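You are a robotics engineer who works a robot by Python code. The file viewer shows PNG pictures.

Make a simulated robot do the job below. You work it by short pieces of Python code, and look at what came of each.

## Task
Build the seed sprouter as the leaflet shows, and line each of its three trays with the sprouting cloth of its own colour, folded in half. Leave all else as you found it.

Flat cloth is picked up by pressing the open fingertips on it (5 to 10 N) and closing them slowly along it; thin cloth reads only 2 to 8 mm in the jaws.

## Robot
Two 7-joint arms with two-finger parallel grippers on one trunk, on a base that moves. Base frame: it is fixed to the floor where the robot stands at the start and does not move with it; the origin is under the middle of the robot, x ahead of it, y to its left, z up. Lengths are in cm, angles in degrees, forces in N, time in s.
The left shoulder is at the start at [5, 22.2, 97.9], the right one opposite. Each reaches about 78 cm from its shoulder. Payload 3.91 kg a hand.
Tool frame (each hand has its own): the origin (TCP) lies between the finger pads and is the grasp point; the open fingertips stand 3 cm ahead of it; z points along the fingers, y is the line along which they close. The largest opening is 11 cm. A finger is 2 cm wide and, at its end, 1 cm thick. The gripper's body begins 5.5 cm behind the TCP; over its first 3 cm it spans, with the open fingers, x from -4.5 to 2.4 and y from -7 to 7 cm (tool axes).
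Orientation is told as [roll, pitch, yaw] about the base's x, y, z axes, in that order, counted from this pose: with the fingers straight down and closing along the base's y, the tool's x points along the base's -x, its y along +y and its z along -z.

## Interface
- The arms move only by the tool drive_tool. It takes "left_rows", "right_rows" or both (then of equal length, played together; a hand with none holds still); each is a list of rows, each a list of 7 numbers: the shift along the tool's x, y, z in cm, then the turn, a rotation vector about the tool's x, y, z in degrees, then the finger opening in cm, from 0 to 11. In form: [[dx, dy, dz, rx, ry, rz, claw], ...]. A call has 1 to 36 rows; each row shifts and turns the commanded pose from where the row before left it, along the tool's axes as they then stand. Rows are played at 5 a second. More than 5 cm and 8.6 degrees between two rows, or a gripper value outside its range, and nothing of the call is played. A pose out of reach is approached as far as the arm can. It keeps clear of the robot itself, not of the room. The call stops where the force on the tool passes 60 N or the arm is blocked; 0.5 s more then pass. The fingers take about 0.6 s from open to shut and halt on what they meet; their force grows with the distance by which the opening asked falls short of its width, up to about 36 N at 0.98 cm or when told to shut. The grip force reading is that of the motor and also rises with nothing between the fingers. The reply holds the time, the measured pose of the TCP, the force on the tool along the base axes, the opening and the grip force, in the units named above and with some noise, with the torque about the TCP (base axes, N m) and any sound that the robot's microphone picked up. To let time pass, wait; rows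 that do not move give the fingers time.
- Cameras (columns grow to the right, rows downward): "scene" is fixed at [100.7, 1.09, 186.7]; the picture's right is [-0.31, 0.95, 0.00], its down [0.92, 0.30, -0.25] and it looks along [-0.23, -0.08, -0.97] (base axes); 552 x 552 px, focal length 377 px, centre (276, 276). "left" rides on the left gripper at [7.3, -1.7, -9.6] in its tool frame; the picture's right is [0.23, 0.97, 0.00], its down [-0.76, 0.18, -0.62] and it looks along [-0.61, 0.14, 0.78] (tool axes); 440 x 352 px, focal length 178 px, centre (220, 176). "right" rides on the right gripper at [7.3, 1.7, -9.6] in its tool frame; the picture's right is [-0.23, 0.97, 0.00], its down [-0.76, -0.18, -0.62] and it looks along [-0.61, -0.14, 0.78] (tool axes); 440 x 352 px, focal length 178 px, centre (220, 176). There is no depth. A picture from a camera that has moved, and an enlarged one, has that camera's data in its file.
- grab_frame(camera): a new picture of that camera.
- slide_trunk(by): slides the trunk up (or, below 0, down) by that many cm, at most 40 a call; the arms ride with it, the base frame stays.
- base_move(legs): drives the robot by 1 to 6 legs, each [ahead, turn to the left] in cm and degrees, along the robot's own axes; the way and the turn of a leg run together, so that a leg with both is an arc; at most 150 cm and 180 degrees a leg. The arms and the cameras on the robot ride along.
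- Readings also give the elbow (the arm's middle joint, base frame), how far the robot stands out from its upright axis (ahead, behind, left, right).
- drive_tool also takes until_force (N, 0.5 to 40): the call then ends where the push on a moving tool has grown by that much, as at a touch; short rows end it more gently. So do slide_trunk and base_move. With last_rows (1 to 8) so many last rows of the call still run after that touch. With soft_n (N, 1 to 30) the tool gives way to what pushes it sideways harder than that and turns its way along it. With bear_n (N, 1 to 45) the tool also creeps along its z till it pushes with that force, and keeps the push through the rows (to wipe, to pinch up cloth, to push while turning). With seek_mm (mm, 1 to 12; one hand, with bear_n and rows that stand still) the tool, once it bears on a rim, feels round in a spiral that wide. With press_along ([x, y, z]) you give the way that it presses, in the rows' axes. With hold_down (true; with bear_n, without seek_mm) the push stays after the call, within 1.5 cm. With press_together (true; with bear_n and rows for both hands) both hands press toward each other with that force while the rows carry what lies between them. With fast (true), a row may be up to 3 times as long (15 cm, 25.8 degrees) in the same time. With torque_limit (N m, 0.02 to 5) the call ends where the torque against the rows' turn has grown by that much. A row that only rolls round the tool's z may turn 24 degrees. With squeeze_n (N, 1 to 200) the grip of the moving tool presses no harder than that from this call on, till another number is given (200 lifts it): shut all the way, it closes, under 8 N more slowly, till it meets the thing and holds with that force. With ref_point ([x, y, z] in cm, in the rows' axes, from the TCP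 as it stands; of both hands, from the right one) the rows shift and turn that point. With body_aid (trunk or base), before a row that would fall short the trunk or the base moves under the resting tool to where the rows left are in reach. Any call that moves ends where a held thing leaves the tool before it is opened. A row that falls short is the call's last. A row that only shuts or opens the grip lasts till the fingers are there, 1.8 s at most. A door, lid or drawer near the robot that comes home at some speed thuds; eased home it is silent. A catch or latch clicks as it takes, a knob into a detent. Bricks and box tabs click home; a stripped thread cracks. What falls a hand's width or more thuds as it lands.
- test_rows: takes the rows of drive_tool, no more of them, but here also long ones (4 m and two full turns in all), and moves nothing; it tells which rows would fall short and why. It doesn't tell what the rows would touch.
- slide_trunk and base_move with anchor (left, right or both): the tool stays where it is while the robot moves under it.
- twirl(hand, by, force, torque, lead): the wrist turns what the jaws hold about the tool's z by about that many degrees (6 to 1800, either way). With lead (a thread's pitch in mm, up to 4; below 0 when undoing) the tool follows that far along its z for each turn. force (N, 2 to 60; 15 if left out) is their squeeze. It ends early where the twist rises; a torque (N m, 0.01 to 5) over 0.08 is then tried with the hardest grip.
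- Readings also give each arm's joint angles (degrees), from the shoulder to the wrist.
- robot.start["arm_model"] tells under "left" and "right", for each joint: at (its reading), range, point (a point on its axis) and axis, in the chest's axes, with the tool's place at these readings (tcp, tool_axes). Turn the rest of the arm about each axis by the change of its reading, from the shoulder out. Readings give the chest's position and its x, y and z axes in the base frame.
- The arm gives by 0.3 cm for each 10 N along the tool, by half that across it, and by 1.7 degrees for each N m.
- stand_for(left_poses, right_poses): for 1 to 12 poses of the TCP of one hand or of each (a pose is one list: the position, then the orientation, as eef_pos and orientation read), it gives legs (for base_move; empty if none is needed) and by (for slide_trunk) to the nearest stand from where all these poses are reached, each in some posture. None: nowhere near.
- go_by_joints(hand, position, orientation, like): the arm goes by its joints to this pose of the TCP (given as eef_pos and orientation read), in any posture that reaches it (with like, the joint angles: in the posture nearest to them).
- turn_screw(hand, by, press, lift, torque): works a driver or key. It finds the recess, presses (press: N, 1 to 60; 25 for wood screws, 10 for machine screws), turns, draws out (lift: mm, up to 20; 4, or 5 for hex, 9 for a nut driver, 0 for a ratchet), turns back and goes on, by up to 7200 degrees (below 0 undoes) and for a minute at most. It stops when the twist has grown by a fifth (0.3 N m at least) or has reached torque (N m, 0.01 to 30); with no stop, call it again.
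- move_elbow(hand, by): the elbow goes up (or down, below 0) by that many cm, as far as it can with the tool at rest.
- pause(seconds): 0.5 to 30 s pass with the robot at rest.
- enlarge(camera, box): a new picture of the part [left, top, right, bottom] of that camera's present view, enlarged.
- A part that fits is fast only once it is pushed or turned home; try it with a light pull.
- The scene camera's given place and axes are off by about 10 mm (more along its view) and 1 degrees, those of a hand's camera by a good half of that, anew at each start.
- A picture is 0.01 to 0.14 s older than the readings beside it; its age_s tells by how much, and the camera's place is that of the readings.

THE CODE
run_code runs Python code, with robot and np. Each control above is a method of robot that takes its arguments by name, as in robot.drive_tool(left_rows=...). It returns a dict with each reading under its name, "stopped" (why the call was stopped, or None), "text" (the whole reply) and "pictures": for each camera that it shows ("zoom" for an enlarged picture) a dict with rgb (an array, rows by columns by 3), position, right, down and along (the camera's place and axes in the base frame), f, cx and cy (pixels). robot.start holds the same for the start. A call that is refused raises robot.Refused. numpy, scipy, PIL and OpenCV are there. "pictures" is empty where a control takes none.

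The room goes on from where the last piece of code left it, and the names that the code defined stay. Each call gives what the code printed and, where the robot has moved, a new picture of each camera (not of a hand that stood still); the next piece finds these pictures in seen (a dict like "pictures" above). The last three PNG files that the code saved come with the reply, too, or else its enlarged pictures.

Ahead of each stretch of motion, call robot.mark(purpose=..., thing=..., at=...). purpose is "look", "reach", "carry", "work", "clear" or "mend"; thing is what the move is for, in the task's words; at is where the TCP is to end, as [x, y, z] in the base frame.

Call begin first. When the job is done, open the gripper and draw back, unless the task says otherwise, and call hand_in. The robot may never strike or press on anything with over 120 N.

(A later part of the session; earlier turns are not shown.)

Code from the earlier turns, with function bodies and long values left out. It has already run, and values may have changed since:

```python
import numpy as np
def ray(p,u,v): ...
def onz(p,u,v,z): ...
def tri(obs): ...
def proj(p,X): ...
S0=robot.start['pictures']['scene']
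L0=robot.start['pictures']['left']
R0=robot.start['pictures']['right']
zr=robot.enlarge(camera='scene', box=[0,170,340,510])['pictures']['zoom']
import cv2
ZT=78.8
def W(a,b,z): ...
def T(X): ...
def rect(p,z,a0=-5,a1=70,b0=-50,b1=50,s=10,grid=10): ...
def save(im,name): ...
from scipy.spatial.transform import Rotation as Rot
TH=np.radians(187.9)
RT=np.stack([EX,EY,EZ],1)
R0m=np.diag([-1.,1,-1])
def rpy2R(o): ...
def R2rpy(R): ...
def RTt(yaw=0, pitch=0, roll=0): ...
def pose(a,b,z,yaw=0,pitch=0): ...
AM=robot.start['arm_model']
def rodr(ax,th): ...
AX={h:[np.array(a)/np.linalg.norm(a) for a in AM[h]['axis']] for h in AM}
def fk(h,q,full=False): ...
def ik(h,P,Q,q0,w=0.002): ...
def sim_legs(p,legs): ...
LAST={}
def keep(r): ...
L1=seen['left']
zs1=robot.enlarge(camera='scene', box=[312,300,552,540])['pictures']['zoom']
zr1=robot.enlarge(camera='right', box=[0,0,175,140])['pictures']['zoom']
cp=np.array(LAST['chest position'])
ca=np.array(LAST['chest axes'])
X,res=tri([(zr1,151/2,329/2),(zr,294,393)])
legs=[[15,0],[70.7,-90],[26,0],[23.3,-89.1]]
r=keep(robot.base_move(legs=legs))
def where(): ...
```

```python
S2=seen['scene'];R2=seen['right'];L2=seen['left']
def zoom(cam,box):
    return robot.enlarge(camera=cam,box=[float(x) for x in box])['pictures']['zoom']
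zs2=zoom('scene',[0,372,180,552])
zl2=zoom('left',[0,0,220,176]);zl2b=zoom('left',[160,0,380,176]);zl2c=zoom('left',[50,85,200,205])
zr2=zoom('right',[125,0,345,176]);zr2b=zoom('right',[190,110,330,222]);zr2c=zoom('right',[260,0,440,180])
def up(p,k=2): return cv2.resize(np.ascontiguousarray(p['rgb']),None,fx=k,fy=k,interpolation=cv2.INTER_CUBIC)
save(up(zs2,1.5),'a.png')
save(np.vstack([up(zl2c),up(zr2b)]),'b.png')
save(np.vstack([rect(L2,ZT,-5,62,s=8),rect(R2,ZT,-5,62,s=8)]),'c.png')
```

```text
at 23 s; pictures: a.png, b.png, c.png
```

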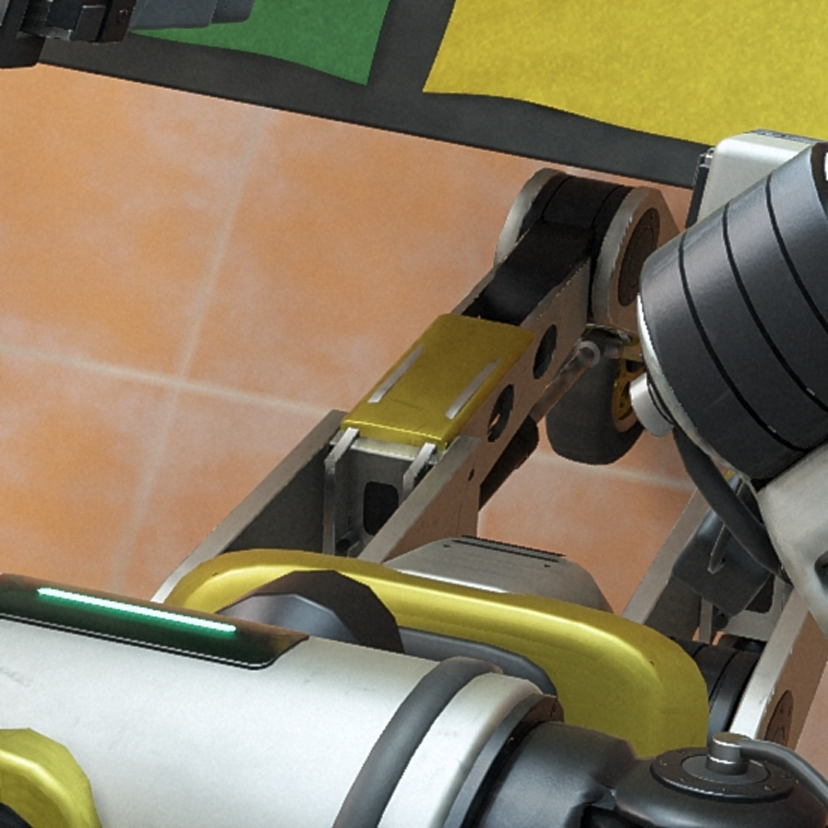

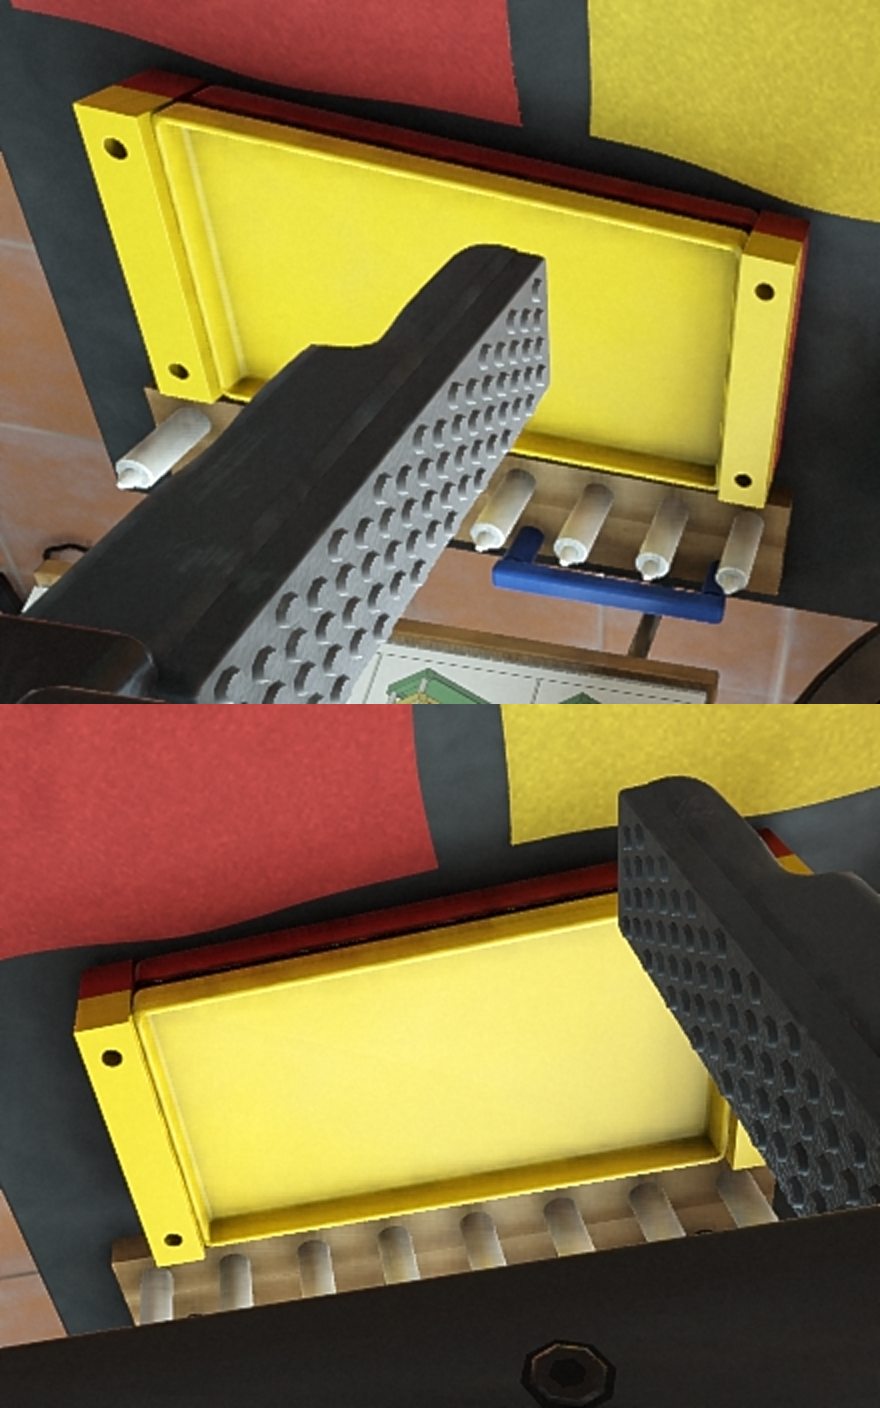

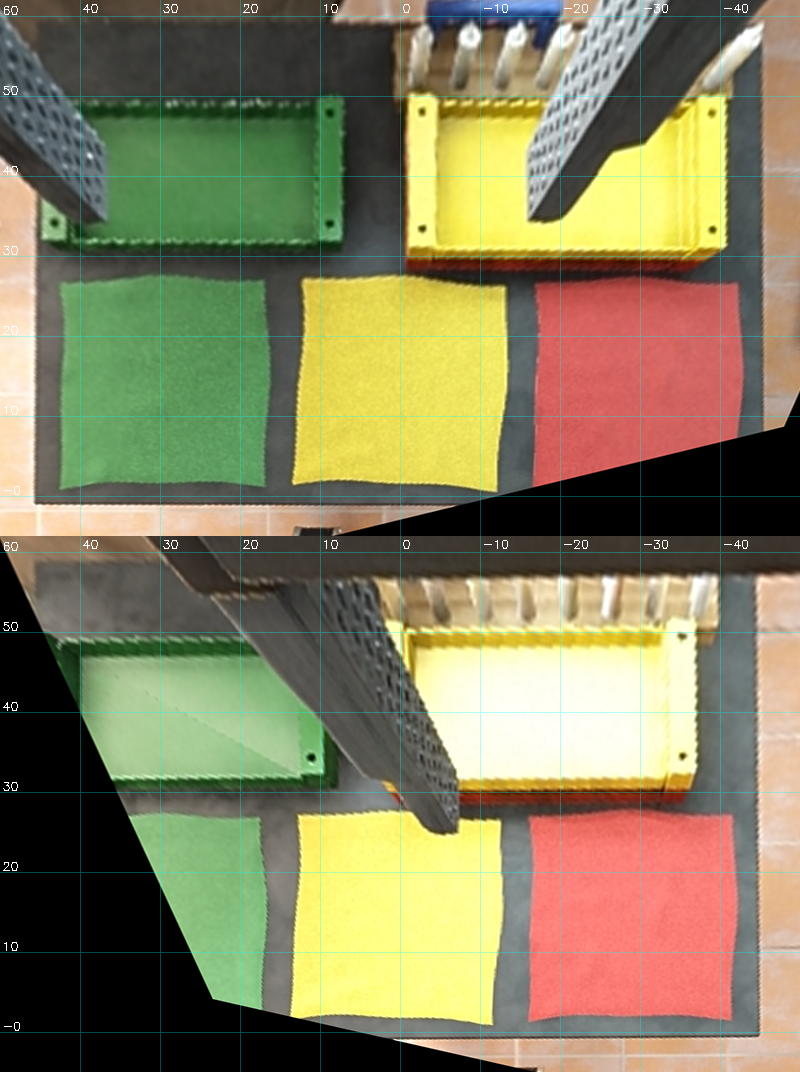

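```python
cp2=np.array(LAST['chest position']);ca2=np.array(LAST['chest axes'])
def tochest(p,cp,ca):
    q=dict(p);q['position']=ca@(np.array(p['position'])-cp)
    for k in('right','down','along'): q[k]=ca@np.array(p[k])
    return q
A0=tochest(S0,np.array([0,-0.01,97.95]),np.eye(3));A2=tochest(zs2,cp2,ca2)
def z11(u,v): return 300+u/2.509,v/2.509
for nm,p0,p2 in [('belly',z11(162,254),(505,545)),('hip R front',z11(85,200),(690,660)),('thigh cover low',z11(195,386),(490,318)),('thigh cover top',z11(213,307),(395,440))]:
    print(nm,tri([(A0,*p0),(A2,p2[0]/1.5,p2[1]/1.5)]))
for nm,p2 in [('chest',(150,590)),('belly',(505,545)),('hip',(420,575)),('hipL',(230,550)),('hipR',(690,660)),('thigh cover top',(395,440)),('thigh cover low',(490,318)),('knee',(590,178))]:
    print(nm,[onz(A2,p2[0]/1.5,p2[1]/1.5,z).round(1).tolist() for z in (5,-10,-20,-30,-40,-50,-60,-70)])
```

```text
belly (array([  5.47,  -0.52, -26.03]), array([3.81, 3.81]))
hip R front (array([  4.13, -12.52, -21.08]), array([3.42, 3.42]))
thigh cover low (array([ 11.23,  10.57, -44.88]), array([3.97, 3.97]))
thigh cover top (array([  7.56,   8.7 , -31.28]), array([3.97, 3.97]))
chest [[15.1, -3.4, 5.0], [9.3, 4.4, -10.0], [5.4, 9.6, -20.0], [1.5, 14.9, -30.0], [-2.4, 20.1, -40.0], [-6.3, 25.3, -50.0], [-10.1, 30.5, -60.0], [-14.0, 35.7, -70.0]]
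belly [[18.3, -14.7, 5.0], [13.3, -9.5, -10.0], [9.9, -6.1, -20.0], [6.6, -2.6, -30.0], [3.2, 0.9, -40.0], [-0.2, 4.3, -50.0], [-3.6, 7.8, -60.0], [-6.9, 11.3, -70.0]]
hip [[17.0, -12.2, 5.0], [11.6, -6.4, -10.0], [8.1, -2.5, -20.0], [4.5, 1.3, -30.0], [0.9, 5.2, -40.0], [-2.7, 9.1, -50.0], [-6.3, 12.9, -60.0], [-9.8, 16.8, -70.0]]
hipL [[16.7, -5.7, 5.0], [11.2, 1.6, -10.0], [7.6, 6.5, -20.0], [4.0, 11.4, -30.0], [0.3, 16.2, -40.0], [-3.3, 21.1, -50.0], [-6.9, 26.0, -60.0], [-10.6, 30.8, -70.0]]
hipR [[16.0, -21.7, 5.0], [10.4, -18.1, -10.0], [6.7, -15.8, -20.0], [3.0, -13.4, -30.0], [-0.7, -11.0, -40.0], [-4.5, -8.6, -50.0], [-8.2, -6.2, -60.0], [-11.9, -3.8, -70.0]]
thigh cover top [[20.9, -10.2, 5.0], [16.4, -3.9, -10.0], [13.4, 0.3, -20.0], [10.4, 4.4, -30.0], [7.4, 8.6, -40.0], [4.4, 12.8, -50.0], [1.5, 17.0, -60.0], [-1.5, 21.1, -70.0]]
thigh cover low [[25.1, -12.3, 5.0], [21.6, -6.5, -10.0], [19.3, -2.7, -20.0], [17.0, 1.2, -30.0], [14.7, 5.0, -40.0], [12.3, 8.8, -50.0], [10.0, 12.7, -60.0], [7.7, 16.5, -70.0]]
knee [[30.2, -14.5, 5.0], [27.8, -9.3, -10.0], [26.3, -5.8, -20.0], [24.7, -2.3, -30.0], [23.2, 1.2, -40.0], [21.6, 4.7, -50.0], [20.1, 8.2, -60.0], [18.6, 11.7, -70.0]]
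at 23 s; pictures: none, as the robot has not moved
```

```python
from scipy.spatial.transform import Slerp
def rz(d): return Rot.from_euler('z',d,degrees=True).as_matrix()
def tilt(deg,az=0):
    # lean the fingers by deg toward azimuth az (table frame)
    return rz(az)@Rot.from_euler('y',-deg,degrees=True).as_matrix()@rz(-az)
def ori(yaw=0,lean=0,az=None):
    if az is None: az=yaw
    return tilt(lean,az)@rz(yaw)@R0m
def cur(h):
    return T(LAST[h+'_eef_pos']),RT.T@rpy2R(LAST[h+'_orientation']),LAST[h+'_opening']
def ang(A,B): return np.degrees(np.linalg.norm(Rot.from_matrix(A.T@B).as_rotvec()))
def torows(start,poses):
    P,R=start[0],start[1];rows=[]
    for p,r,o in poses:
        rows.append([float(x) for x in list(R.T@(np.array(p)-P))+list(np.degrees(Rot.from_matrix(R.T@r).as_rotvec()))+[np.clip(o,0,11)]])
        P,R=np.array(p,float),r
    return rows
def test(h,poses,off=(0,0,0)):
    rows=torows(cur(h),[(np.array(p,float)+off,r,5) for p,r in poses])
    return robot.test_rows(**{h+'_rows':rows})['text']
ch=T(LAST['chest position'])
def offs(a,z,b=None): return np.array([ch[0]-a,0 if b is None else ch[1]-b,ch[2]-z])
off=offs(-14,107)
print(test('left',[((14.5,40,90),ori(-90)),((14.5,40,82),ori(-90)),((14.5,40,100),ori(-90)),((44,35.5,98),ori(-90,30,0)),((33,35.5,82.5),ori(-90,30,0)),((14.5,10,90),ori(-90)),((14.5,10,82),ori(-90)),((43,-7,100),ori(-90,30,0)),((31,-7,85),ori(-90,30,0)),((14.5,-19,90),ori(-90)),((14.5,-19,82),ori(-90))],off))
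print(test('right',[((14.5,19.5,90),ori(90)),((14.5,19.5,82),ori(90)),((14.5,19.5,100),ori(90)),((44,15,98),ori(90,30,0)),((33,15,82.5),ori(90,30,0)),((14.5,-10,90),ori(90)),((14.5,-10,82),ori(90)),((43,-27,100),ori(90,30,0)),((31,-27,85),ori(90,30,0)),((14.5,-39,90),ori(90)),((14.5,-39,82),ori(90))],off))
```

```text
left hand would fall short: row 1, 2, 3, 4, 5, 6, 8, 9, 10, 11 (row 1: joint 6, 7 at its end (1 is at the shoulder); short by 15.8 cm and 32.0 degrees; no clear posture reaches the last pose from here; it does with the tool turned by [9.0, 12.0, 0.0] degrees about the base axes; with body_aid the robot looks for a place from which the rows are in reach)
right hand would fall short: row 1, 2, 3, 4, 5, 6, 7, 8, 9, 10, 11 (row 1: joint 2 at its end (1 is at the shoulder); short by 28.7 cm and 53.0 degrees; another posture of the arm reaches the last pose; with body_aid the robot looks for a place from which the rows are in reach)
at 23 s; pictures: scene
```

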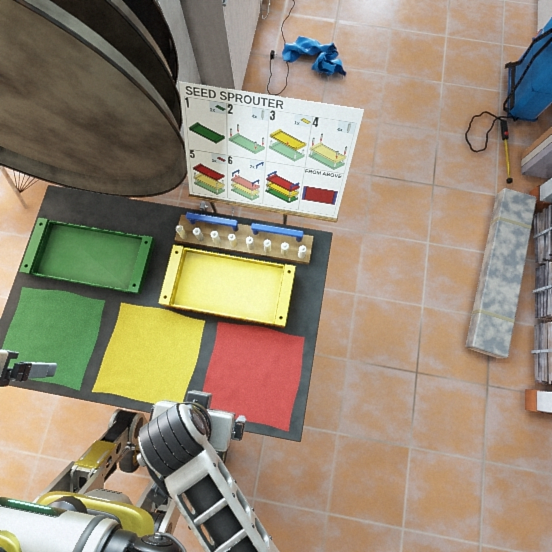

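```python
def sub1(ax,p,q):
    p=p-ax*(ax@p);q=q-ax*(ax@q);return np.arctan2(ax@np.cross(p,q),p@q)
def dec3(a1,a2,a3,R):
    q=R@a3;p=a3;c=a1@a2
    al=(c*(a2@p)-a1@q)/(c*c-1);be=(c*(a1@q)-a2@p)/(c*c-1);cr=np.cross(a1,a2)
    g2=(1-al*al-be*be-2*al*be*c)/(cr@cr)
    if g2<0: return []
    out=[]
    for g in (np.sqrt(g2),-np.sqrt(g2)):
        z=al*a1+be*a2+g*cr;t2=sub1(a2,p,z);t1=sub1(a1,z,q)
        R3=rodr(a2,-t2)@rodr(a1,-t1)@R;out.append((t1,t2,sub1(a3,a2,R3@a2)))
    return out
def wrapj(q,rg):
    mid=rg.mean(1);return (q-mid+180)%360-180+mid
def allik(h,P,Q,sw=np.arange(-180,180,10)):
    # P,Q in chest axes; swivel 0 = elbow straight down, +90 = outward
    m=AM[h];pt=np.array(m['point']);ax=AX[h];rg=np.array(m['range']);at=np.array(m['at']);S=pt[1]
    Rtot=Q@np.linalg.inv(np.array(m['tool_axes']).T)
    Wt=P+Rtot@(pt[5]-np.array(m['tcp']));d=np.linalg.norm(Wt-S)
    key=h+'tab'
    if key not in AM:
        e=np.arange(9,146,1.);AM[key]=(e,np.array([np.linalg.norm(pt[3]+rodr(ax[3],np.radians(x-at[3]))@(pt[5]-pt[3])-S) for x in e]))
    e,dd=AM[key]
    if d>dd[0] or d<dd[-1]: return d,[]
    q4=np.interp(-d,-dd,e);R4=rodr(ax[3],np.radians(q4-at[3]));w0=pt[3]+R4@(pt[5]-pt[3])-S;w0/=np.linalg.norm(w0)
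    e0=pt[3]-S;e0=e0-w0*(w0@e0);e0/=np.linalg.norm(e0);B0=np.stack([w0,e0,np.cross(w0,e0)],1)
    w=(Wt-S)/d;dn=np.array([0,0,-1.]);dn=dn-w*(w@dn);dn/=np.linalg.norm(dn);out_=np.cross(w,dn)*(1 if h=='left' else -1)
    sols=[]
    for s in sw:
        e1=dn*np.cos(np.radians(s))+out_*np.sin(np.radians(s));Rs=np.stack([w,e1,np.cross(w,e1)],1)@B0.T
        for t in dec3(ax[0],ax[1],ax[2],Rs):
            for u in dec3(ax[4],ax[5],ax[6],R4.T@Rs.T@Rtot):
                q=wrapj(at+np.degrees(np.r_[t,np.radians(q4-at[3]),u]),rg)
                mg=np.minimum(q-rg[:,0],rg[:,1]-q);mg[3]=99
                if mg.min()>0: sols.append((s,q,mg.min(),S+Rs@(pt[3]-S)))
    return d,sols
def show(h,p,R,chest=(-14,1.5,107),hd=0,n=3):
    Rh=rz(hd)
    d,s=allik(h,Rh.T@(np.array(p,float)-chest),Rh.T@R)
    print(h,p,'d=%.1f'%d)
    for sg in (1,-1):
        ss=[x for x in s if np.sign(x[1][5])==sg]
        if ss:
            b=max(ss,key=lambda x:x[2]);print('   q6',sg,'sw',[int(x[0]) for x in ss][0],'..',[int(x[0]) for x in ss][-1],len(ss),'best',b[0],b[1].round(0),'mg %.0f'%b[2],'elb',(Rh@b[3]+chest).round(0))
for yaw in (-90,90,0):
  print('LEFT yaw',yaw)
  for p,l in [((14.5,40,82),0),((44,35.5,98),30),((33,35.5,82.5),30),((14.5,10,82),0),((43,-7,100),30),((14.5,-19,82),0)]: show('left',p,ori(yaw,l,0))
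for yaw in (90,-90,0):
  print('RIGHT yaw',yaw)
  for p,l in [((14.5,19.5,82),0),((44,15,98),30),((33,15,82.5),30),((14.5,-10,82),0),((43,-27,100),30),((14.5,-39,82),0)]: show('right',p,ori(yaw,l,0))
```

```text
LEFT yaw -90
left (14.5, 40, 82) d=29.2
   q6 1 sw -160 .. 160 18 best 110 [ 14. 102. -34. 128. -93.  67. 124.] mg 45 elb [ -9.  53. 112.]
   q6 -1 sw -140 .. 160 16 best 110 [ 14. 102. -34. 128.  87. -67. -56.] mg 45 elb [ -9.  53. 112.]
left (44, 35.5, 98) d=45.7
   q6 1 sw -150 .. 140 25 best 90 [103.  57. -94.  86. -98.  71. 121.] mg 44 elb [  9.  48. 111.]
   q6 -1 sw -150 .. 140 28 best 90 [103.  57. -94.  86.  82. -71. -59.] mg 44 elb [  9.  48. 111.]
left (33, 35.5, 82.5) d=35.5
   q6 1 sw -140 .. 140 18 best 80 [  39.   70.  -46.  113. -125.   68.  130.] mg 39 elb [-1. 51. 99.]
   q6 -1 sw -140 .. 150 23 best 90 [ 62.  74. -73. 113.  58. -61. -44.] mg 54 elb [  0.  52. 103.]
left (14.5, 10, 82) d=27.9
   q6 1 sw 90 .. 140 6 best 120 [ 112.   24. -125.  131.  -91.   58. -169.] mg 3 elb [ 17.  34. 116.]
   q6 -1 sw 60 .. 150 10 best 100 [  94.   32. -108.  131.   82.  -76.   10.] mg 39 elb [ 17.  38. 108.]
left (43, -7, 100) d=53.3
   q6 1 sw 40 .. 160 13 best 100 [ 104.   -7.  -92.   57. -104.   81.  156.] mg 16 elb [ 19.  18. 114.]
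   q6 -1 sw 30 .. 160 14 best 100 [104.  -7. -92.  57.  76. -81. -24.] mg 16 elb [ 19.  18. 114.]
left (14.5, -19, 82) d=49.1
LEFT yaw 90
left (14.5, 40, 82) d=29.2
   q6 1 sw -140 .. 160 16 best 110 [ 14. 102. -34. 128. -93.  67. -56.] mg 45 elb [ -9.  53. 112.]
   q6 -1 sw -160 .. 160 18 best 110 [ 14. 102. -34. 128.  87. -67. 124.] mg 45 elb [ -9.  53. 112.]
left (44, 35.5, 98) d=45.7
   q6 1 sw -150 .. 140 25 best 90 [103.  57. -94.  86. -98.  71. -59.] mg 44 elb [  9.  48. 111.]
   q6 -1 sw -150 .. 140 28 best 90 [103.  57. -94.  86.  82. -71. 121.] mg 44 elb [  9.  48. 111.]
left (33, 35.5, 82.5) d=35.5
   q6 1 sw -140 .. 150 19 best 90 [  62.   74.  -73.  113. -122.   61.  -45.] mg 42 elb [  0.  52. 103.]
   q6 -1 sw -140 .. 140 22 best 80 [ 38.  70. -46. 113.  55. -68. 130.] mg 42 elb [-1. 51. 99.]
left (14.5, 10, 82) d=27.9
   q6 1 sw 60 .. 150 10 best 100 [  94.   32. -108.  131.  -98.   76.   10.] mg 39 elb [ 17.  38. 108.]
   q6 -1 sw 90 .. 140 6 best 120 [ 112.   24. -125.  131.   89.  -58. -169.] mg 3 elb [ 17.  34. 116.]
left (43, -7, 100) d=53.3
   q6 1 sw 40 .. 160 13 best 100 [ 104.   -7.  -92.   57. -104.   81.  -24.] mg 16 elb [ 19.  18. 114.]
   q6 -1 sw 30 .. 160 14 best 100 [104.  -7. -92.  57.  76. -81. 156.] mg 16 elb [ 19.  18. 114.]
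left (14.5, -19, 82) d=49.1
LEFT yaw 0
left (14.5, 40, 82) d=29.2
   q6 1 sw -160 .. 160 18 best 120 [  -2.  110.  -24.  128.  -89.   58. -146.] mg 26 elb [ -7.  52. 116.]
   q6 -1 sw -160 .. 160 18 best 110 [ 14. 102. -34. 128.  87. -67.  34.] mg 45 elb [ -9.  53. 112.]
left (44, 35.5, 98) d=45.7
   q6 1 sw -150 .. 140 23 best 100 [ 115.   55. -112.   86.  -91.   64. -149.] mg 23 elb [  8.  47. 114.]
   q6 -1 sw -150 .. 140 28 best 90 [103.  57. -94.  86.  82. -71.  31.] mg 44 elb [  9.  48. 111.]
left (33, 35.5, 82.5) d=35.5
   q6 1 sw -140 .. 150 17 best 100 [  92.   74. -109.  113. -120.   53. -129.] mg 38 elb [  1.  52. 107.]
   q6 -1 sw -140 .. 150 23 best 90 [ 62.  74. -73. 113.  58. -61.  45.] mg 54 elb [  0.  52. 103.]
left (14.5, 10, 82) d=27.9
   q6 1 sw 60 .. 150 10 best 100 [  94.   32. -108.  131.  -98.   76.  -80.] mg 39 elb [ 17.  38. 108.]
   q6 -1 sw 60 .. 150 10 best 100 [  94.   32. -108.  131.   82.  -76.  100.] mg 39 elb [ 17.  38. 108.]
left (43, -7, 100) d=53.3
   q6 1 sw 40 .. 160 13 best 100 [ 104.   -7.  -92.   57. -104.   81. -114.] mg 16 elb [ 19.  18. 114.]
   q6 -1 sw 30 .. 160 14 best 100 [104.  -7. -92.  57.  76. -81.  66.] mg 16 elb [ 19.  18. 114.]
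left (14.5, -19, 82) d=49.1
RIGHT yaw 90
right (14.5, 19.5, 82) d=47.0
   q6 1 sw 70 .. 110 5 best 90 [  84.  -19.  -97.   82.  -95.   85. -169.] mg 3 elb [ 18.  -9. 104.]
   q6 -1 sw 50 .. 110 7 best 80 [ 77. -19. -91.  82.  78. -91.  10.] mg 4 elb [ 18.  -9. 101.]
right (44, 15, 98) d=56.8
   q6 1 sw 70 .. 120 6 best 100 [ 101.  -21.  -93.   37. -104.   78.  150.] mg 2 elb [ 18.  -8. 112.]
   q6 -1 sw 70 .. 120 6 best 100 [101. -21. -93.  37.  76. -78. -30.] mg 2 elb [ 18.  -8. 112.]
right (33, 15, 82.5) d=49.0
   q6 1 sw 50 .. 140 6 best 50 [  58.  -13.  -70.   75. -158.   97.  161.] mg 6 elb [ 16. -12.  93.]
   q6 -1 sw 20 .. 140 13 best 80 [ 76. -10. -90.  75.  46. -86.  -4.] mg 13 elb [ 19. -14. 100.]
right (14.5, -10, 82) d=26.5
   q6 -1 sw 60 .. 140 9 best 100 [  94.   39. -109.  134.   81.  -76.    6.] mg 38 elb [ 15. -38. 108.]
right (43, -27, 100) d=44.0
   q6 1 sw -140 .. 130 17 best 90 [ 105.   53.  -93.   91. -100.   75.  130.] mg 40 elb [ 10. -43. 112.]
   q6 -1 sw -140 .. 130 17 best 90 [105.  53. -93.  91.  80. -75. -50.] mg 40 elb [ 10. -43. 112.]
right (14.5, -39, 82) d=30.4
   q6 1 sw -170 .. 160 21 best 110 [ 23. 102. -44. 126. -92.  67. 119.] mg 45 elb [-10. -50. 112.]
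   q6 -1 sw -170 .. 160 18 best 110 [ 23. 102. -44. 126.  88. -67. -61.] mg 45 elb [-10. -50. 112.]
RIGHT yaw -90
right (14.5, 19.5, 82) d=47.0
   q6 1 sw 50 .. 110 7 best 80 [  77.  -19.  -91.   82. -102.   91.   10.] mg 4 elb [ 18.  -9. 101.]
   q6 -1 sw 70 .. 110 5 best 90 [  84.  -19.  -97.   82.   85.  -85. -169.] mg 3 elb [ 18.  -9. 104.]
right (44, 15, 98) d=56.8
   q6 1 sw 70 .. 120 6 best 100 [ 101.  -21.  -93.   37. -104.   78.  -30.] mg 2 elb [ 18.  -8. 112.]
   q6 -1 sw 70 .. 120 6 best 100 [101. -21. -93.  37.  76. -78. 150.] mg 2 elb [ 18.  -8. 112.]
right (33, 15, 82.5) d=49.0
   q6 1 sw 50 .. 140 10 best 80 [  76.  -10.  -90.   75. -134.   86.   -4.] mg 13 elb [ 19. -14. 100.]
   q6 -1 sw 20 .. 140 9 best 50 [ 58. -13. -70.  75.  22. -97. 161.] mg 10 elb [ 16. -12.  93.]
right (14.5, -10, 82) d=26.5
   q6 1 sw 60 .. 140 9 best 100 [  94.   39. -109.  134.  -99.   76.    6.] mg 38 elb [ 15. -38. 108.]
right (43, -27, 100) d=44.0
   q6 1 sw -140 .. 130 17 best 90 [ 105.   53.  -93.   91. -100.   75.  -50.] mg 40 elb [ 10. -43. 112.]
   q6 -1 sw -140 .. 130 17 best 90 [105.  53. -93.  91.  80. -75. 130.] mg 40 elb [ 10. -43. 112.]
right (14.5, -39, 82) d=30.4
   q6 1 sw -170 .. 160 18 best 110 [ 23. 102. -44. 126. -92.  67. -61.] mg 45 elb [-10. -50. 112.]
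   q6 -1 sw -170 .. 160 21 best 110 [ 23. 102. -44. 126.  88. -67. 119.] mg 45 elb [-10. -50. 112.]
RIGHT yaw 0
right (14.5, 19.5, 82) d=47.0
   q6 1 sw 50 .. 110 7 best 80 [  77.  -19.  -91.   82. -102.   91.  -80.] mg 4 elb [ 18.  -9. 101.]
   q6 -1 sw 50 .. 110 7 best 80 [ 77. -19. -91.  82.  78. -91. 100.] mg 4 elb [ 18.  -9. 101.]
right (44, 15, 98) d=56.8
   q6 1 sw 70 .. 120 6 best 100 [ 101.  -21.  -93.   37. -104.   78. -120.] mg 2 elb [ 18.  -8. 112.]
   q6 -1 sw 70 .. 120 6 best 100 [101. -21. -93.  37.  76. -78.  60.] mg 2 elb [ 18.  -8. 112.]
right (33, 15, 82.5) d=49.0
   q6 1 sw 50 .. 140 10 best 80 [  76.  -10.  -90.   75. -134.   86.  -94.] mg 13 elb [ 19. -14. 100.]
   q6 -1 sw 20 .. 140 13 best 80 [ 76. -10. -90.  75.  46. -86.  86.] mg 13 elb [ 19. -14. 100.]
right (14.5, -10, 82) d=26.5
   q6 1 sw 60 .. 140 9 best 100 [  94.   39. -109.  134.  -99.   76.  -84.] mg 38 elb [ 15. -38. 108.]
   q6 -1 sw 60 .. 140 9 best 100 [  94.   39. -109.  134.   81.  -76.   96.] mg 38 elb [ 15. -38. 108.]
right (43, -27, 100) d=44.0
   q6 1 sw -140 .. 130 17 best 100 [ 116.   51. -109.   91.  -93.   68. -140.] mg 32 elb [  9. -43. 115.]
   q6 -1 sw -140 .. 130 17 best 90 [105.  53. -93.  91.  80. -75.  40.] mg 40 elb [ 10. -43. 112.]
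right (14.5, -39, 82) d=30.4
   q6 1 sw -170 .. 160 21 best 110 [  23.  102.  -44.  126.  -92.   67. -151.] mg 21 elb [-10. -50. 112.]
   q6 -1 sw -170 .. 160 21 best 110 [ 23. 102. -44. 126.  88. -67.  29.] mg 45 elb [-10. -50. 112.]
at 23 s; pictures: none, as the robot has not moved
```

```python
def segm(im,col):
    im=im.astype(float);R_,G_,B_=im[...,0],im[...,1],im[...,2]
    if col=='yellow': m=(R_>120)&(G_>110)&(B_<0.72*G_)&(G_>0.78*R_)
    if col=='red': m=(R_>1.5*G_)&(R_>1.5*B_)&(R_>90)&(np.abs(G_-B_)<30)
    if col=='green': m=(G_>1.2*R_)&(G_>1.15*B_)&(G_>50)
    return m
def cloth_outline(p,col,seed,z=79.3,a0=-3,a1=28.6,b0=-47,b1=47):
    s=20;im=rect(p,z,a0,a1,b0,b1,s=s,grid=0);m=segm(cv2.GaussianBlur(im,(5,5),0),col).astype(np.uint8)
    n,lab=cv2.connectedComponents(m);l=lab[int((a1-seed[0])*s),int((b1-seed[1])*s)]
    ys,xs=np.nonzero(lab==l);A=a1-ys/s;B=b1-xs/s
    cs=[(A[i],B[i]) for i in [np.argmax(sa*A+sb*B) for sa,sb in((-1,1),(-1,-1),(1,-1),(1,1))]]
    return np.array([A.mean(),B.mean(),len(A)/s/s]),np.array(cs),(A,B)
for col,seed in(('green',(15,29)),('yellow',(15,0)),('red',(15,-29))):
    for nm,p in(('S',zr),('L',L2),('R',R2)):
        c,cs,_=cloth_outline(p,col,seed);print(col,nm,c,cs.round(1).tolist())
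C=(-15,1.6,117)
for p,l in [((14.5,10.5,95),0),((14.5,10.5,82),0),((14.5,10.5,101),15),((43,-7,101),30),((31,-7,85),30)]: show('left',p,ori(-90,l,0),C)
for p,l in [((14.5,-10,95),0),((14.5,-10,82),0),((14.5,-10,101),15),((43,-27,101),30),((31,-27,85),30)]: show('right',p,ori(90,l,0),C)
```

```text
green S [ 15.18  28.75 634.35] [[2.1, 39.2], [2.2, 16.4], [27.6, 16.8], [27.2, 41.7]]
green L [ 14.33  29.19 664.56] [[1.3, 42.4], [1.4, 16.8], [26.9, 16.9], [26.2, 42.2]]
green R [  12.42   -2.25 2700.12] [[-2.9, 47.0], [-2.9, -47.0], [28.6, -47.0], [28.6, 47.0]]
yellow S [ 14.95  -0.15 626.96] [[2.5, 13.2], [1.5, -11.8], [26.7, -12.8], [27.6, 11.9]]
yellow L [ 14.2   -0.09 649.71] [[1.5, 13.4], [0.8, -12.0], [26.0, -12.9], [27.0, 12.1]]
yellow R [ 14.18   0.28 635.  ] [[2.0, 13.5], [1.1, -11.8], [26.4, -12.5], [27.0, 12.5]]
red S [ 14.77 -29.22 627.99] [[2.0, -16.2], [1.8, -41.2], [27.0, -41.5], [27.0, -16.8]]
red L [ 15.41 -28.86 572.13] [[1.2, -16.4], [7.3, -41.7], [26.2, -41.8], [26.4, -16.8]]
red R [ 14.63 -28.95 636.15] [[1.6, -16.2], [1.7, -41.1], [26.8, -40.9], [26.9, -16.4]]
left (14.5, 10.5, 95) d=28.1
   q6 -1 sw 60 .. 150 10 best 100 [  97.   34. -104.  131.   88.  -78.    6.] mg 37 elb [ 16.  39. 120.]
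left (14.5, 10.5, 82) d=32.2
   q6 1 sw 40 .. 140 7 best 50 [  32.   30.  -64.  121. -137.  105.  163.] mg 9 elb [ 5. 37. 95.]
   q6 -1 sw 40 .. 140 11 best 90 [  72.   33. -106.  121.   63.  -77.    4.] mg 38 elb [ 15.  38. 109.]
left (14.5, 10.5, 101) d=23.8
   q6 1 sw -180 .. 160 11 best 120 [ 125.   29. -115.  140.  -90.   67. -162.] mg 10 elb [ 13.  36. 132.]
   q6 -1 sw -180 .. 170 12 best 110 [ 114.   32. -106.  140.   87.  -77.   17.] mg 38 elb [ 14.  38. 127.]
left (43, -7, 101) d=53.3
   q6 1 sw 40 .. 160 13 best 80 [  86.   -8.  -81.   57. -126.   82.  155.] mg 15 elb [ 19.  18. 115.]
   q6 -1 sw 20 .. 160 15 best 90 [ 90.  -7. -90.  57.  63. -78. -23.] mg 16 elb [ 19.  18. 117.]
left (31, -7, 85) d=46.7
   q6 1 sw 0 .. 140 8 best 120 [  93.  -10. -125.   82. -116.   60. -162.] mg 10 elb [ 19.  17. 117.]
   q6 -1 sw 0 .. 140 15 best 70 [ 62.  -1. -88.  82.  33. -85.  -5.] mg 22 elb [ 16.  21. 103.]
right (14.5, -10, 95) d=26.9
   q6 -1 sw 60 .. 150 10 best 100 [  98.   40. -105.  133.   88.  -78.    3.] mg 37 elb [ 14. -38. 120.]
right (14.5, -10, 82) d=31.1
   q6 1 sw 40 .. 130 7 best 50 [  28.   34.  -59.  124. -137.  105.  159.] mg 10 elb [  3. -36.  95.]
   q6 -1 sw 40 .. 130 10 best 90 [  71.   39. -105.  124.   62.  -77.    0.] mg 38 elb [ 13. -38. 109.]
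right (14.5, -10, 101) d=22.4
   q6 1 sw 80 .. 150 10 best 120 [ 128.   34. -119.  143.  -91.   66. -166.] mg 6 elb [ 11. -36. 132.]
   q6 -1 sw 70 .. 160 12 best 110 [ 117.   38. -109.  143.   87.  -76.   14.] mg 38 elb [ 12. -38. 128.]
right (43, -27, 101) d=44.0
   q6 1 sw -140 .. 140 18 best 80 [  79.   52.  -74.   91. -115.   74.  129.] mg 41 elb [ 10. -43. 114.]
   q6 -1 sw -140 .. 140 22 best 90 [ 91.  53. -90.  91.  71. -67. -48.] mg 48 elb [ 10. -43. 117.]
right (31, -27, 85) d=35.7
   q6 1 sw 20 .. 150 12 best 80 [  37.   62.  -57.  113. -140.   64.  142.] mg 24 elb [  0. -46. 105.]
   q6 -1 sw -30 .. 150 18 best 90 [ 54.  65. -78. 113.  42. -59. -31.] mg 56 elb [  2. -47. 109.]
at 23 s; pictures: none, as the robot has not moved
```

```python
def L3(x): return [float(v) for v in x]
def mark(purpose,thing,p): robot.mark(purpose=purpose,thing=thing,at=L3(W(*p)))
def gbj(h,p,R,like):
    r=keep(robot.go_by_joints(hand=h,position=L3(W(*p)),orientation=L3(R2rpy(RT@R)),like=L3(like)))
    print(h,'stopped',r['stopped'],r['time']);return r
mark('reach','yellow cloth',(14.5,10.3,82))
r=keep(robot.base_move(legs=[[9,0]]));print(r['stopped'],r['time']);where()
if not r['stopped']:
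    gbj('left',(14.5,10.3,96),ori(-92),[97,34,-104,131,88,-78,6])
    mark('reach','yellow cloth',(13.85,-10.3,82))
    gbj('right',(13.85,-10.3,96),ori(88),[98,40,-105,133,88,-78,3])
    where()
```

```text
None 24.1
base [-15.19   1.43] 0.6 chest [-15.25   1.58 116.97]
left [ 18.64   6.1  128.46] [0.  0.  0.6] open 11.0 grip 0.0 F [ 0.8  -0.82 -0.2 ] q [151.3, 16.2, -110.5, 85.5, -32.7, 97.3, -118.1] elbow [  4.05  30.51 142.2 ]
right [ 15.5  -24.57 121.25] [0.2 0.2 0.4] open 11.0 grip 0.0 F [-0.47  0.97 -1.8 ] q [-8.1, 126.9, 40.5, 115.0, -44.1, 96.7, -135.8] elbow [ -5.73 -43.55 135.5 ]
left stopped None 28.7
right stopped None 33.4
base [-15.15   1.43] 0.6 chest [-15.26   1.58 116.99]
left [14.53 10.26 96.  ] [ -0.1   0.1 -92. ] open 11.0 grip 0.0 F [-0.44  0.46 -0.5 ] q [96.8, 33.2, -101.1, 129.6, 89.8, -80.8, 3.4] elbow [ 15.28  38.74 119.7 ]
right [ 13.86 -10.31  96.01] [-0.1  0.  88. ] open 11.0 grip 0.0 F [-0.02  2.02  0.1 ] q [100.2, 41.4, -105.1, 135.0, 89.5, -78.7, 5.1] elbow [ 13.43 -38.64 120.7 ]
at 33 s; pictures: scene, right, left
```

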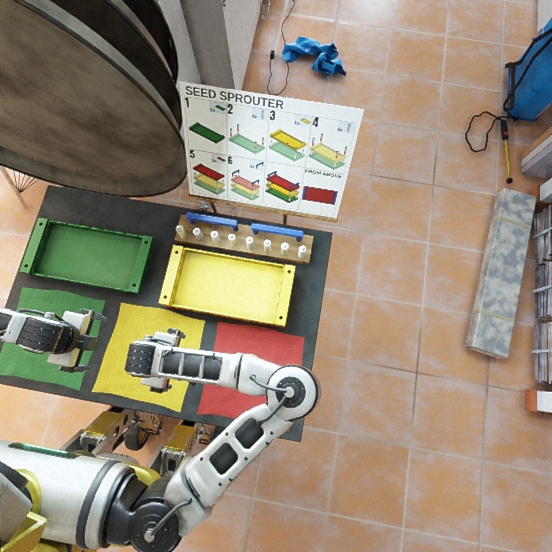

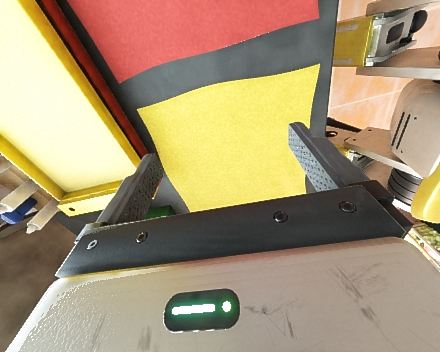

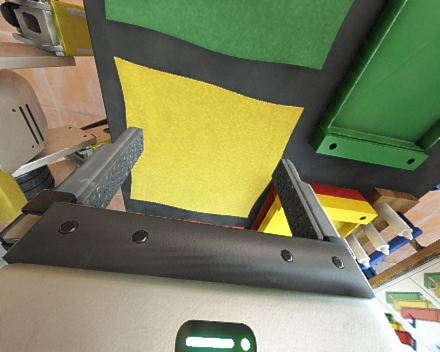

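```python
S3=seen['scene'];R3=seen['right'];L3p=seen['left']
def tiles(cam,k=3):
    # enlarged tiles covering the view
    Wd,Hd=(552,552) if cam=='scene' else (440,352)
    out=[]
    w=Wd/k;h=Hd/k
    for j in np.linspace(0,Hd-h,2*k-1):
        for i in np.linspace(0,Wd-w,2*k-1):
            if cam!='scene' and j>215: continue
            out.append(zoom(cam,[round(i),round(j),round(i+w),round(j+h)]))
    return out
import time
t=time.time()
VIEWS={}
VIEWS['L3']=('left',tiles('left'));VIEWS['R3']=('right',tiles('right'))
print(time.time()-t,len(VIEWS['L3'][1]))
zl3a=zoom('left',[0,0,220,176+40]);zl3b=zoom('left',[260,110,440,290]);zr3a=zoom('right',[0,100,180,260]);zr3b=zoom('right',[260,0,440,240])
save(np.hstack([up(zl3a,1.6),up(zr3b,1.6)]),'a.png');save(up(zl3b,2.2),'b.png');save(up(zr3a,2.2),'c.png')
print(robot.pause.__doc__ if hasattr(robot.pause,'__doc__') else '')
```

```text
8.329579591751099 20
None
at 33 s; pictures: a.png, b.png, c.png
```

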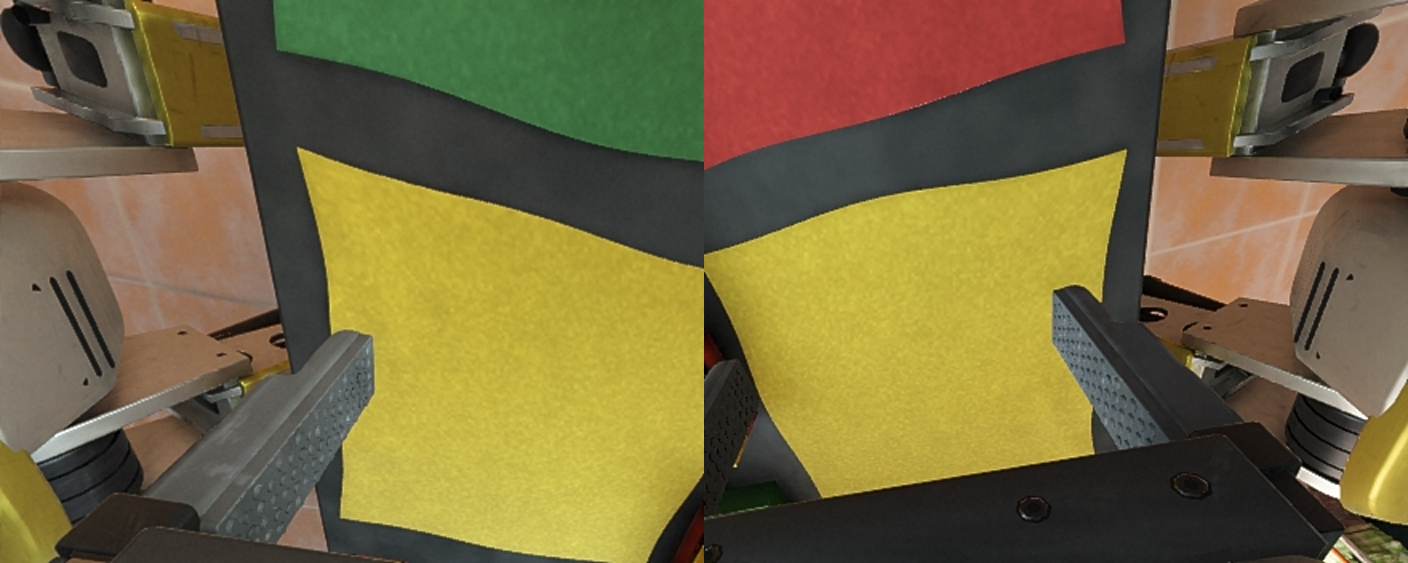

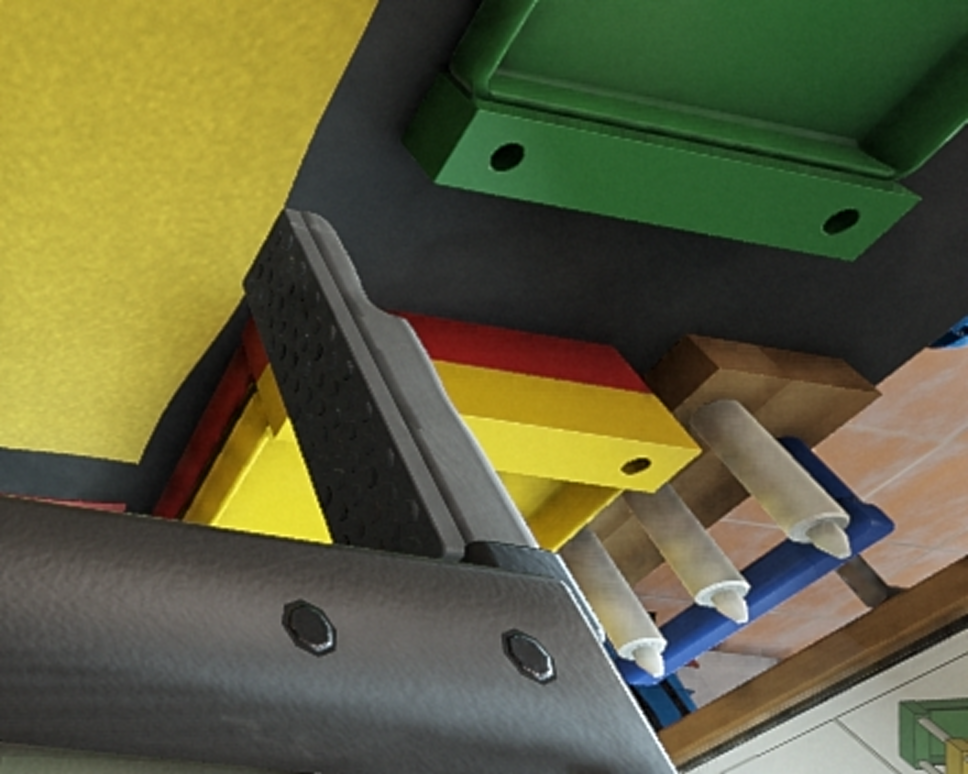

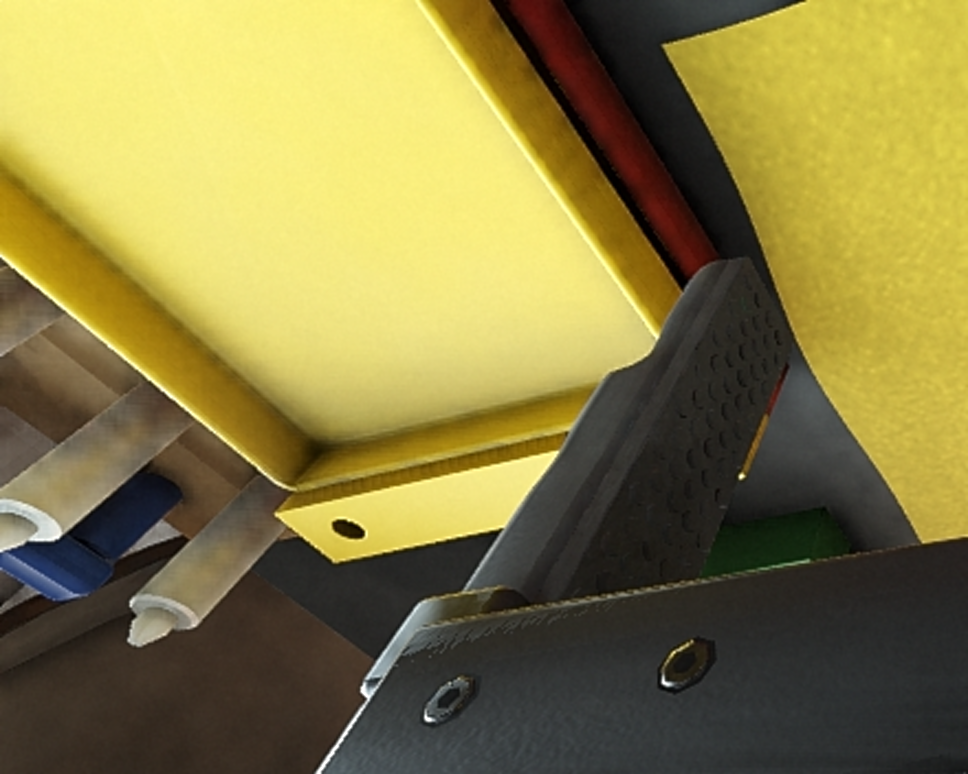

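```python
VIEWS['S0']=('scene',[zr]+[S0]);
VIEWS['L2']=('left',[zl2c,zl2,zl2b,L2]);VIEWS['R2']=('right',[zr2b,zr2,zr2c,R2]);VIEWS['R1']=('right',[zr1])
VIEWS['S0']=('scene',[zoom('scene',[150,190,330,370]),zoom('scene',[0,180,180,360]),zr])
CAL={c:np.zeros(6) for c in('left','right','scene')}
def corr(p,cam,x=None):
    x=CAL[cam] if x is None else x
    B=np.stack([p['right'],p['down'],p['along']],1).astype(float)
    U,_,Vt=np.linalg.svd(B);B=U@Vt
    B2=B@Rot.from_rotvec(np.radians(x[3:])).as_matrix()
    q=dict(p);q['position']=np.array(p['position'])+B@x[:3];q['right'],q['down'],q['along']=B2.T
    return q
def patch(p,X,hw=2.0,s=40):
    return rect(p,X[2],X[0]-hw,X[0]+hw,X[1]-hw,X[1]+hw,s=s,grid=0)[:int(2*hw*s),:int(2*hw*s)]
def pick(view,X,mg=1.2):
    cam,ps=VIEWS[view];best=None
    for p in ps:
        pc=corr(p,cam);Hh,Ww=p['rgb'].shape[:2]
        if (W(*X)-pc['position'])@pc['along']<=1: continue
        uv=np.array([proj(pc,W(X[0]+i*mg,X[1]+j*mg,X[2])) for i in(-1,1) for j in(-1,1)])
        m=min(uv[:,0].min(),uv[:,1].min(),Ww-uv[:,0].max(),Hh-uv[:,1].max())
        if m>0 and (best is None or (round(p['f']),m)>best[0]): best=((round(p['f']),m),p)
    return None if best is None else best[1]
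def det_hole(im,s=40):
    g=cv2.GaussianBlur(im.astype(np.float32).max(2),(5,5),0);c=im.shape[0]/2
    yy,xx=np.mgrid[:im.shape[0],:im.shape[1]];best=None
    r=0.42*s;k=np.zeros((int(1.6*s)|1,)*2,np.float32);n=k.shape[0]//2;ky,kx=np.mgrid[-n:n+1,-n:n+1];rr=np.hypot(ky,kx)
    k[rr<r*0.9]=-1/(rr<r*0.9).sum();ring=(rr>r*1.2)&(rr<r*1.8);k[ring]=1/ring.sum()
    resp=cv2.filter2D(g,-1,k);resp[np.hypot(yy-c,xx-c)>1.25*s]=-1e9
    y,x=np.unravel_index(resp.argmax(),resp.shape)
    for it in range(3):
        rr=np.hypot(yy-y,xx-x);hi=np.median(g[(rr>r*1.3)&(rr<r*1.8)]);lo=np.median(g[rr<r*0.7])
        w=np.clip((hi-g)/(hi-lo+1e-6)*2-0.5,0,1)*(rr<r*1.45);x=(w*xx).sum()/w.sum();y=(w*yy).sum()/w.sum()
    return x,y,np.sqrt(w.sum()/np.pi)/s,(hi-lo)/hi
def det_corner(im,col,sa,sb,s=40):
    f=cv2.GaussianBlur(im.astype(np.float32),(5,5),0)
    sc={'yellow':(f[...,0]+f[...,1])/2-f[...,2],'red':f[...,0]-(f[...,1]+f[...,2])/2,'green':f[...,1]-(f[...,0]+f[...,2])/2}[col]
    n=im.shape[0];yy,xx=np.mgrid[:n,:n];iy=n//2+sa*int(n*0.42);ix=n//2+sb*int(n*0.42)
    m=(sc>0.5*sc[iy,ix]).astype(np.uint8);_,lab=cv2.connectedComponents(m);m=lab==lab[iy,ix]
    d=np.where(m,-sa*yy-sb*xx,-1e9);y,x=np.unravel_index(d.argmax(),d.shape)
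    # fit both edges near the corner
    e1=[(t,(np.nonzero(m[:,t])[0].min()-0.5 if sa>0 else np.nonzero(m[:,t])[0].max()+0.5)) for t in range(x+sb*8,x+sb*36,sb) if 0<=t<n and m[:,t].any()]
    e2=[(t,(np.nonzero(m[t])[0].min()-0.5 if sb>0 else np.nonzero(m[t])[0].max()+0.5)) for t in range(y+sa*8,y+sa*36,sa) if 0<=t<n and m[t].any()]
    if len(e1)>8 and len(e2)>8:
        p1=np.polyfit(*np.array(e1).T,1);p2=np.polyfit(*np.array(e2).T,1)
        x=(p2[0]*p1[1]+p2[1])/(1-p1[0]*p2[0]);y=p1[0]*x+p1[1]
    return x,y
LM={}
for nm,a,b in[('nl',33.5,41.6),('fl',46.4,41.6),('nr',33.3,9.3),('fr',46.2,9.3)]: LM['G0'+nm]=np.array([a,b,81.2])
for nm,a,b in[('nl',31,-1.6),('fl',44,-1.6),('nr',30.9,-33.9),('fr',43.9,-33.9)]: LM['Y0'+nm]=np.array([a,b,83.6])
for col,cs in(('green',[[1.6,42.2],[1.8,16.8],[27.2,16.9],[26.6,42]]),('yellow',[[2.0,13.4],[1.1,-11.9],[26.4,-12.7],[27.2,12.2]]),('red',[[1.6,-16.2],[1.7,-41.1],[26.8,-41.2],[26.8,-16.6]])):
    for nm,c in zip(('nl','nr','fr','fl'),cs): LM[col+'_'+nm]=np.array(c+[79.2])
def detect(views,names,hw=2.0):
    out=[];ims=[];s=40
    for v in views:
        for nm in names:
            X=LM[nm];p=pick(v,X)
            if p is None: continue
            pc=corr(p,VIEWS[v][0]);im=patch(pc,X,hw)
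            try:
                if '_' in nm: x,y=det_corner(im,nm.split('_')[0],1 if nm[-2]=='f' else -1,1 if nm[-1]=='l' else -1);ex=''
                else: x,y,rad,con=det_hole(im);ex='%.2f'%rad
            except Exception as e: continue
            if not np.isfinite(x+y): continue
            uv=proj(pc,W(X[0]+hw-y/s,X[1]+hw-x/s,X[2]));out.append((v,nm,p,uv))
            im=im.copy();cv2.drawMarker(im,(int(round(x)),int(round(y))),(255,0,255),cv2.MARKER_CROSS,10,1)
            cv2.putText(im,'%d %s %s'%(len(out)-1,v,nm),(2,12),0,0.42,(255,255,255),1);cv2.putText(im,ex,(2,im.shape[0]-4),0,0.42,(255,255,255),1);ims.append(im)
    return out,ims
def montage(ims,n=9):
    ims=list(ims)
    while len(ims)%n: ims.append(np.zeros_like(ims[0]))
    return np.vstack([np.hstack(ims[i:i+n]) for i in range(0,len(ims),n)])
D,ims=detect(['S0','R1','L2','R2','L3','R3'],list(LM))
FZ={('left',0):zoom('left',[105,112,178,170]),('left',1):zoom('left',[250,140,323,198]),('right',0):zoom('right',[120,138,193,196]),('right',1):zoom('right',[262,105,335,163])}
save(montage(ims),'a.png')
save(np.vstack([np.hstack([up(FZ[(h,i)],1.5) for i in(0,1)]) for h in('left','right')]),'b.png')
```

```text
at 33 s; pictures: a.png, b.png
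```

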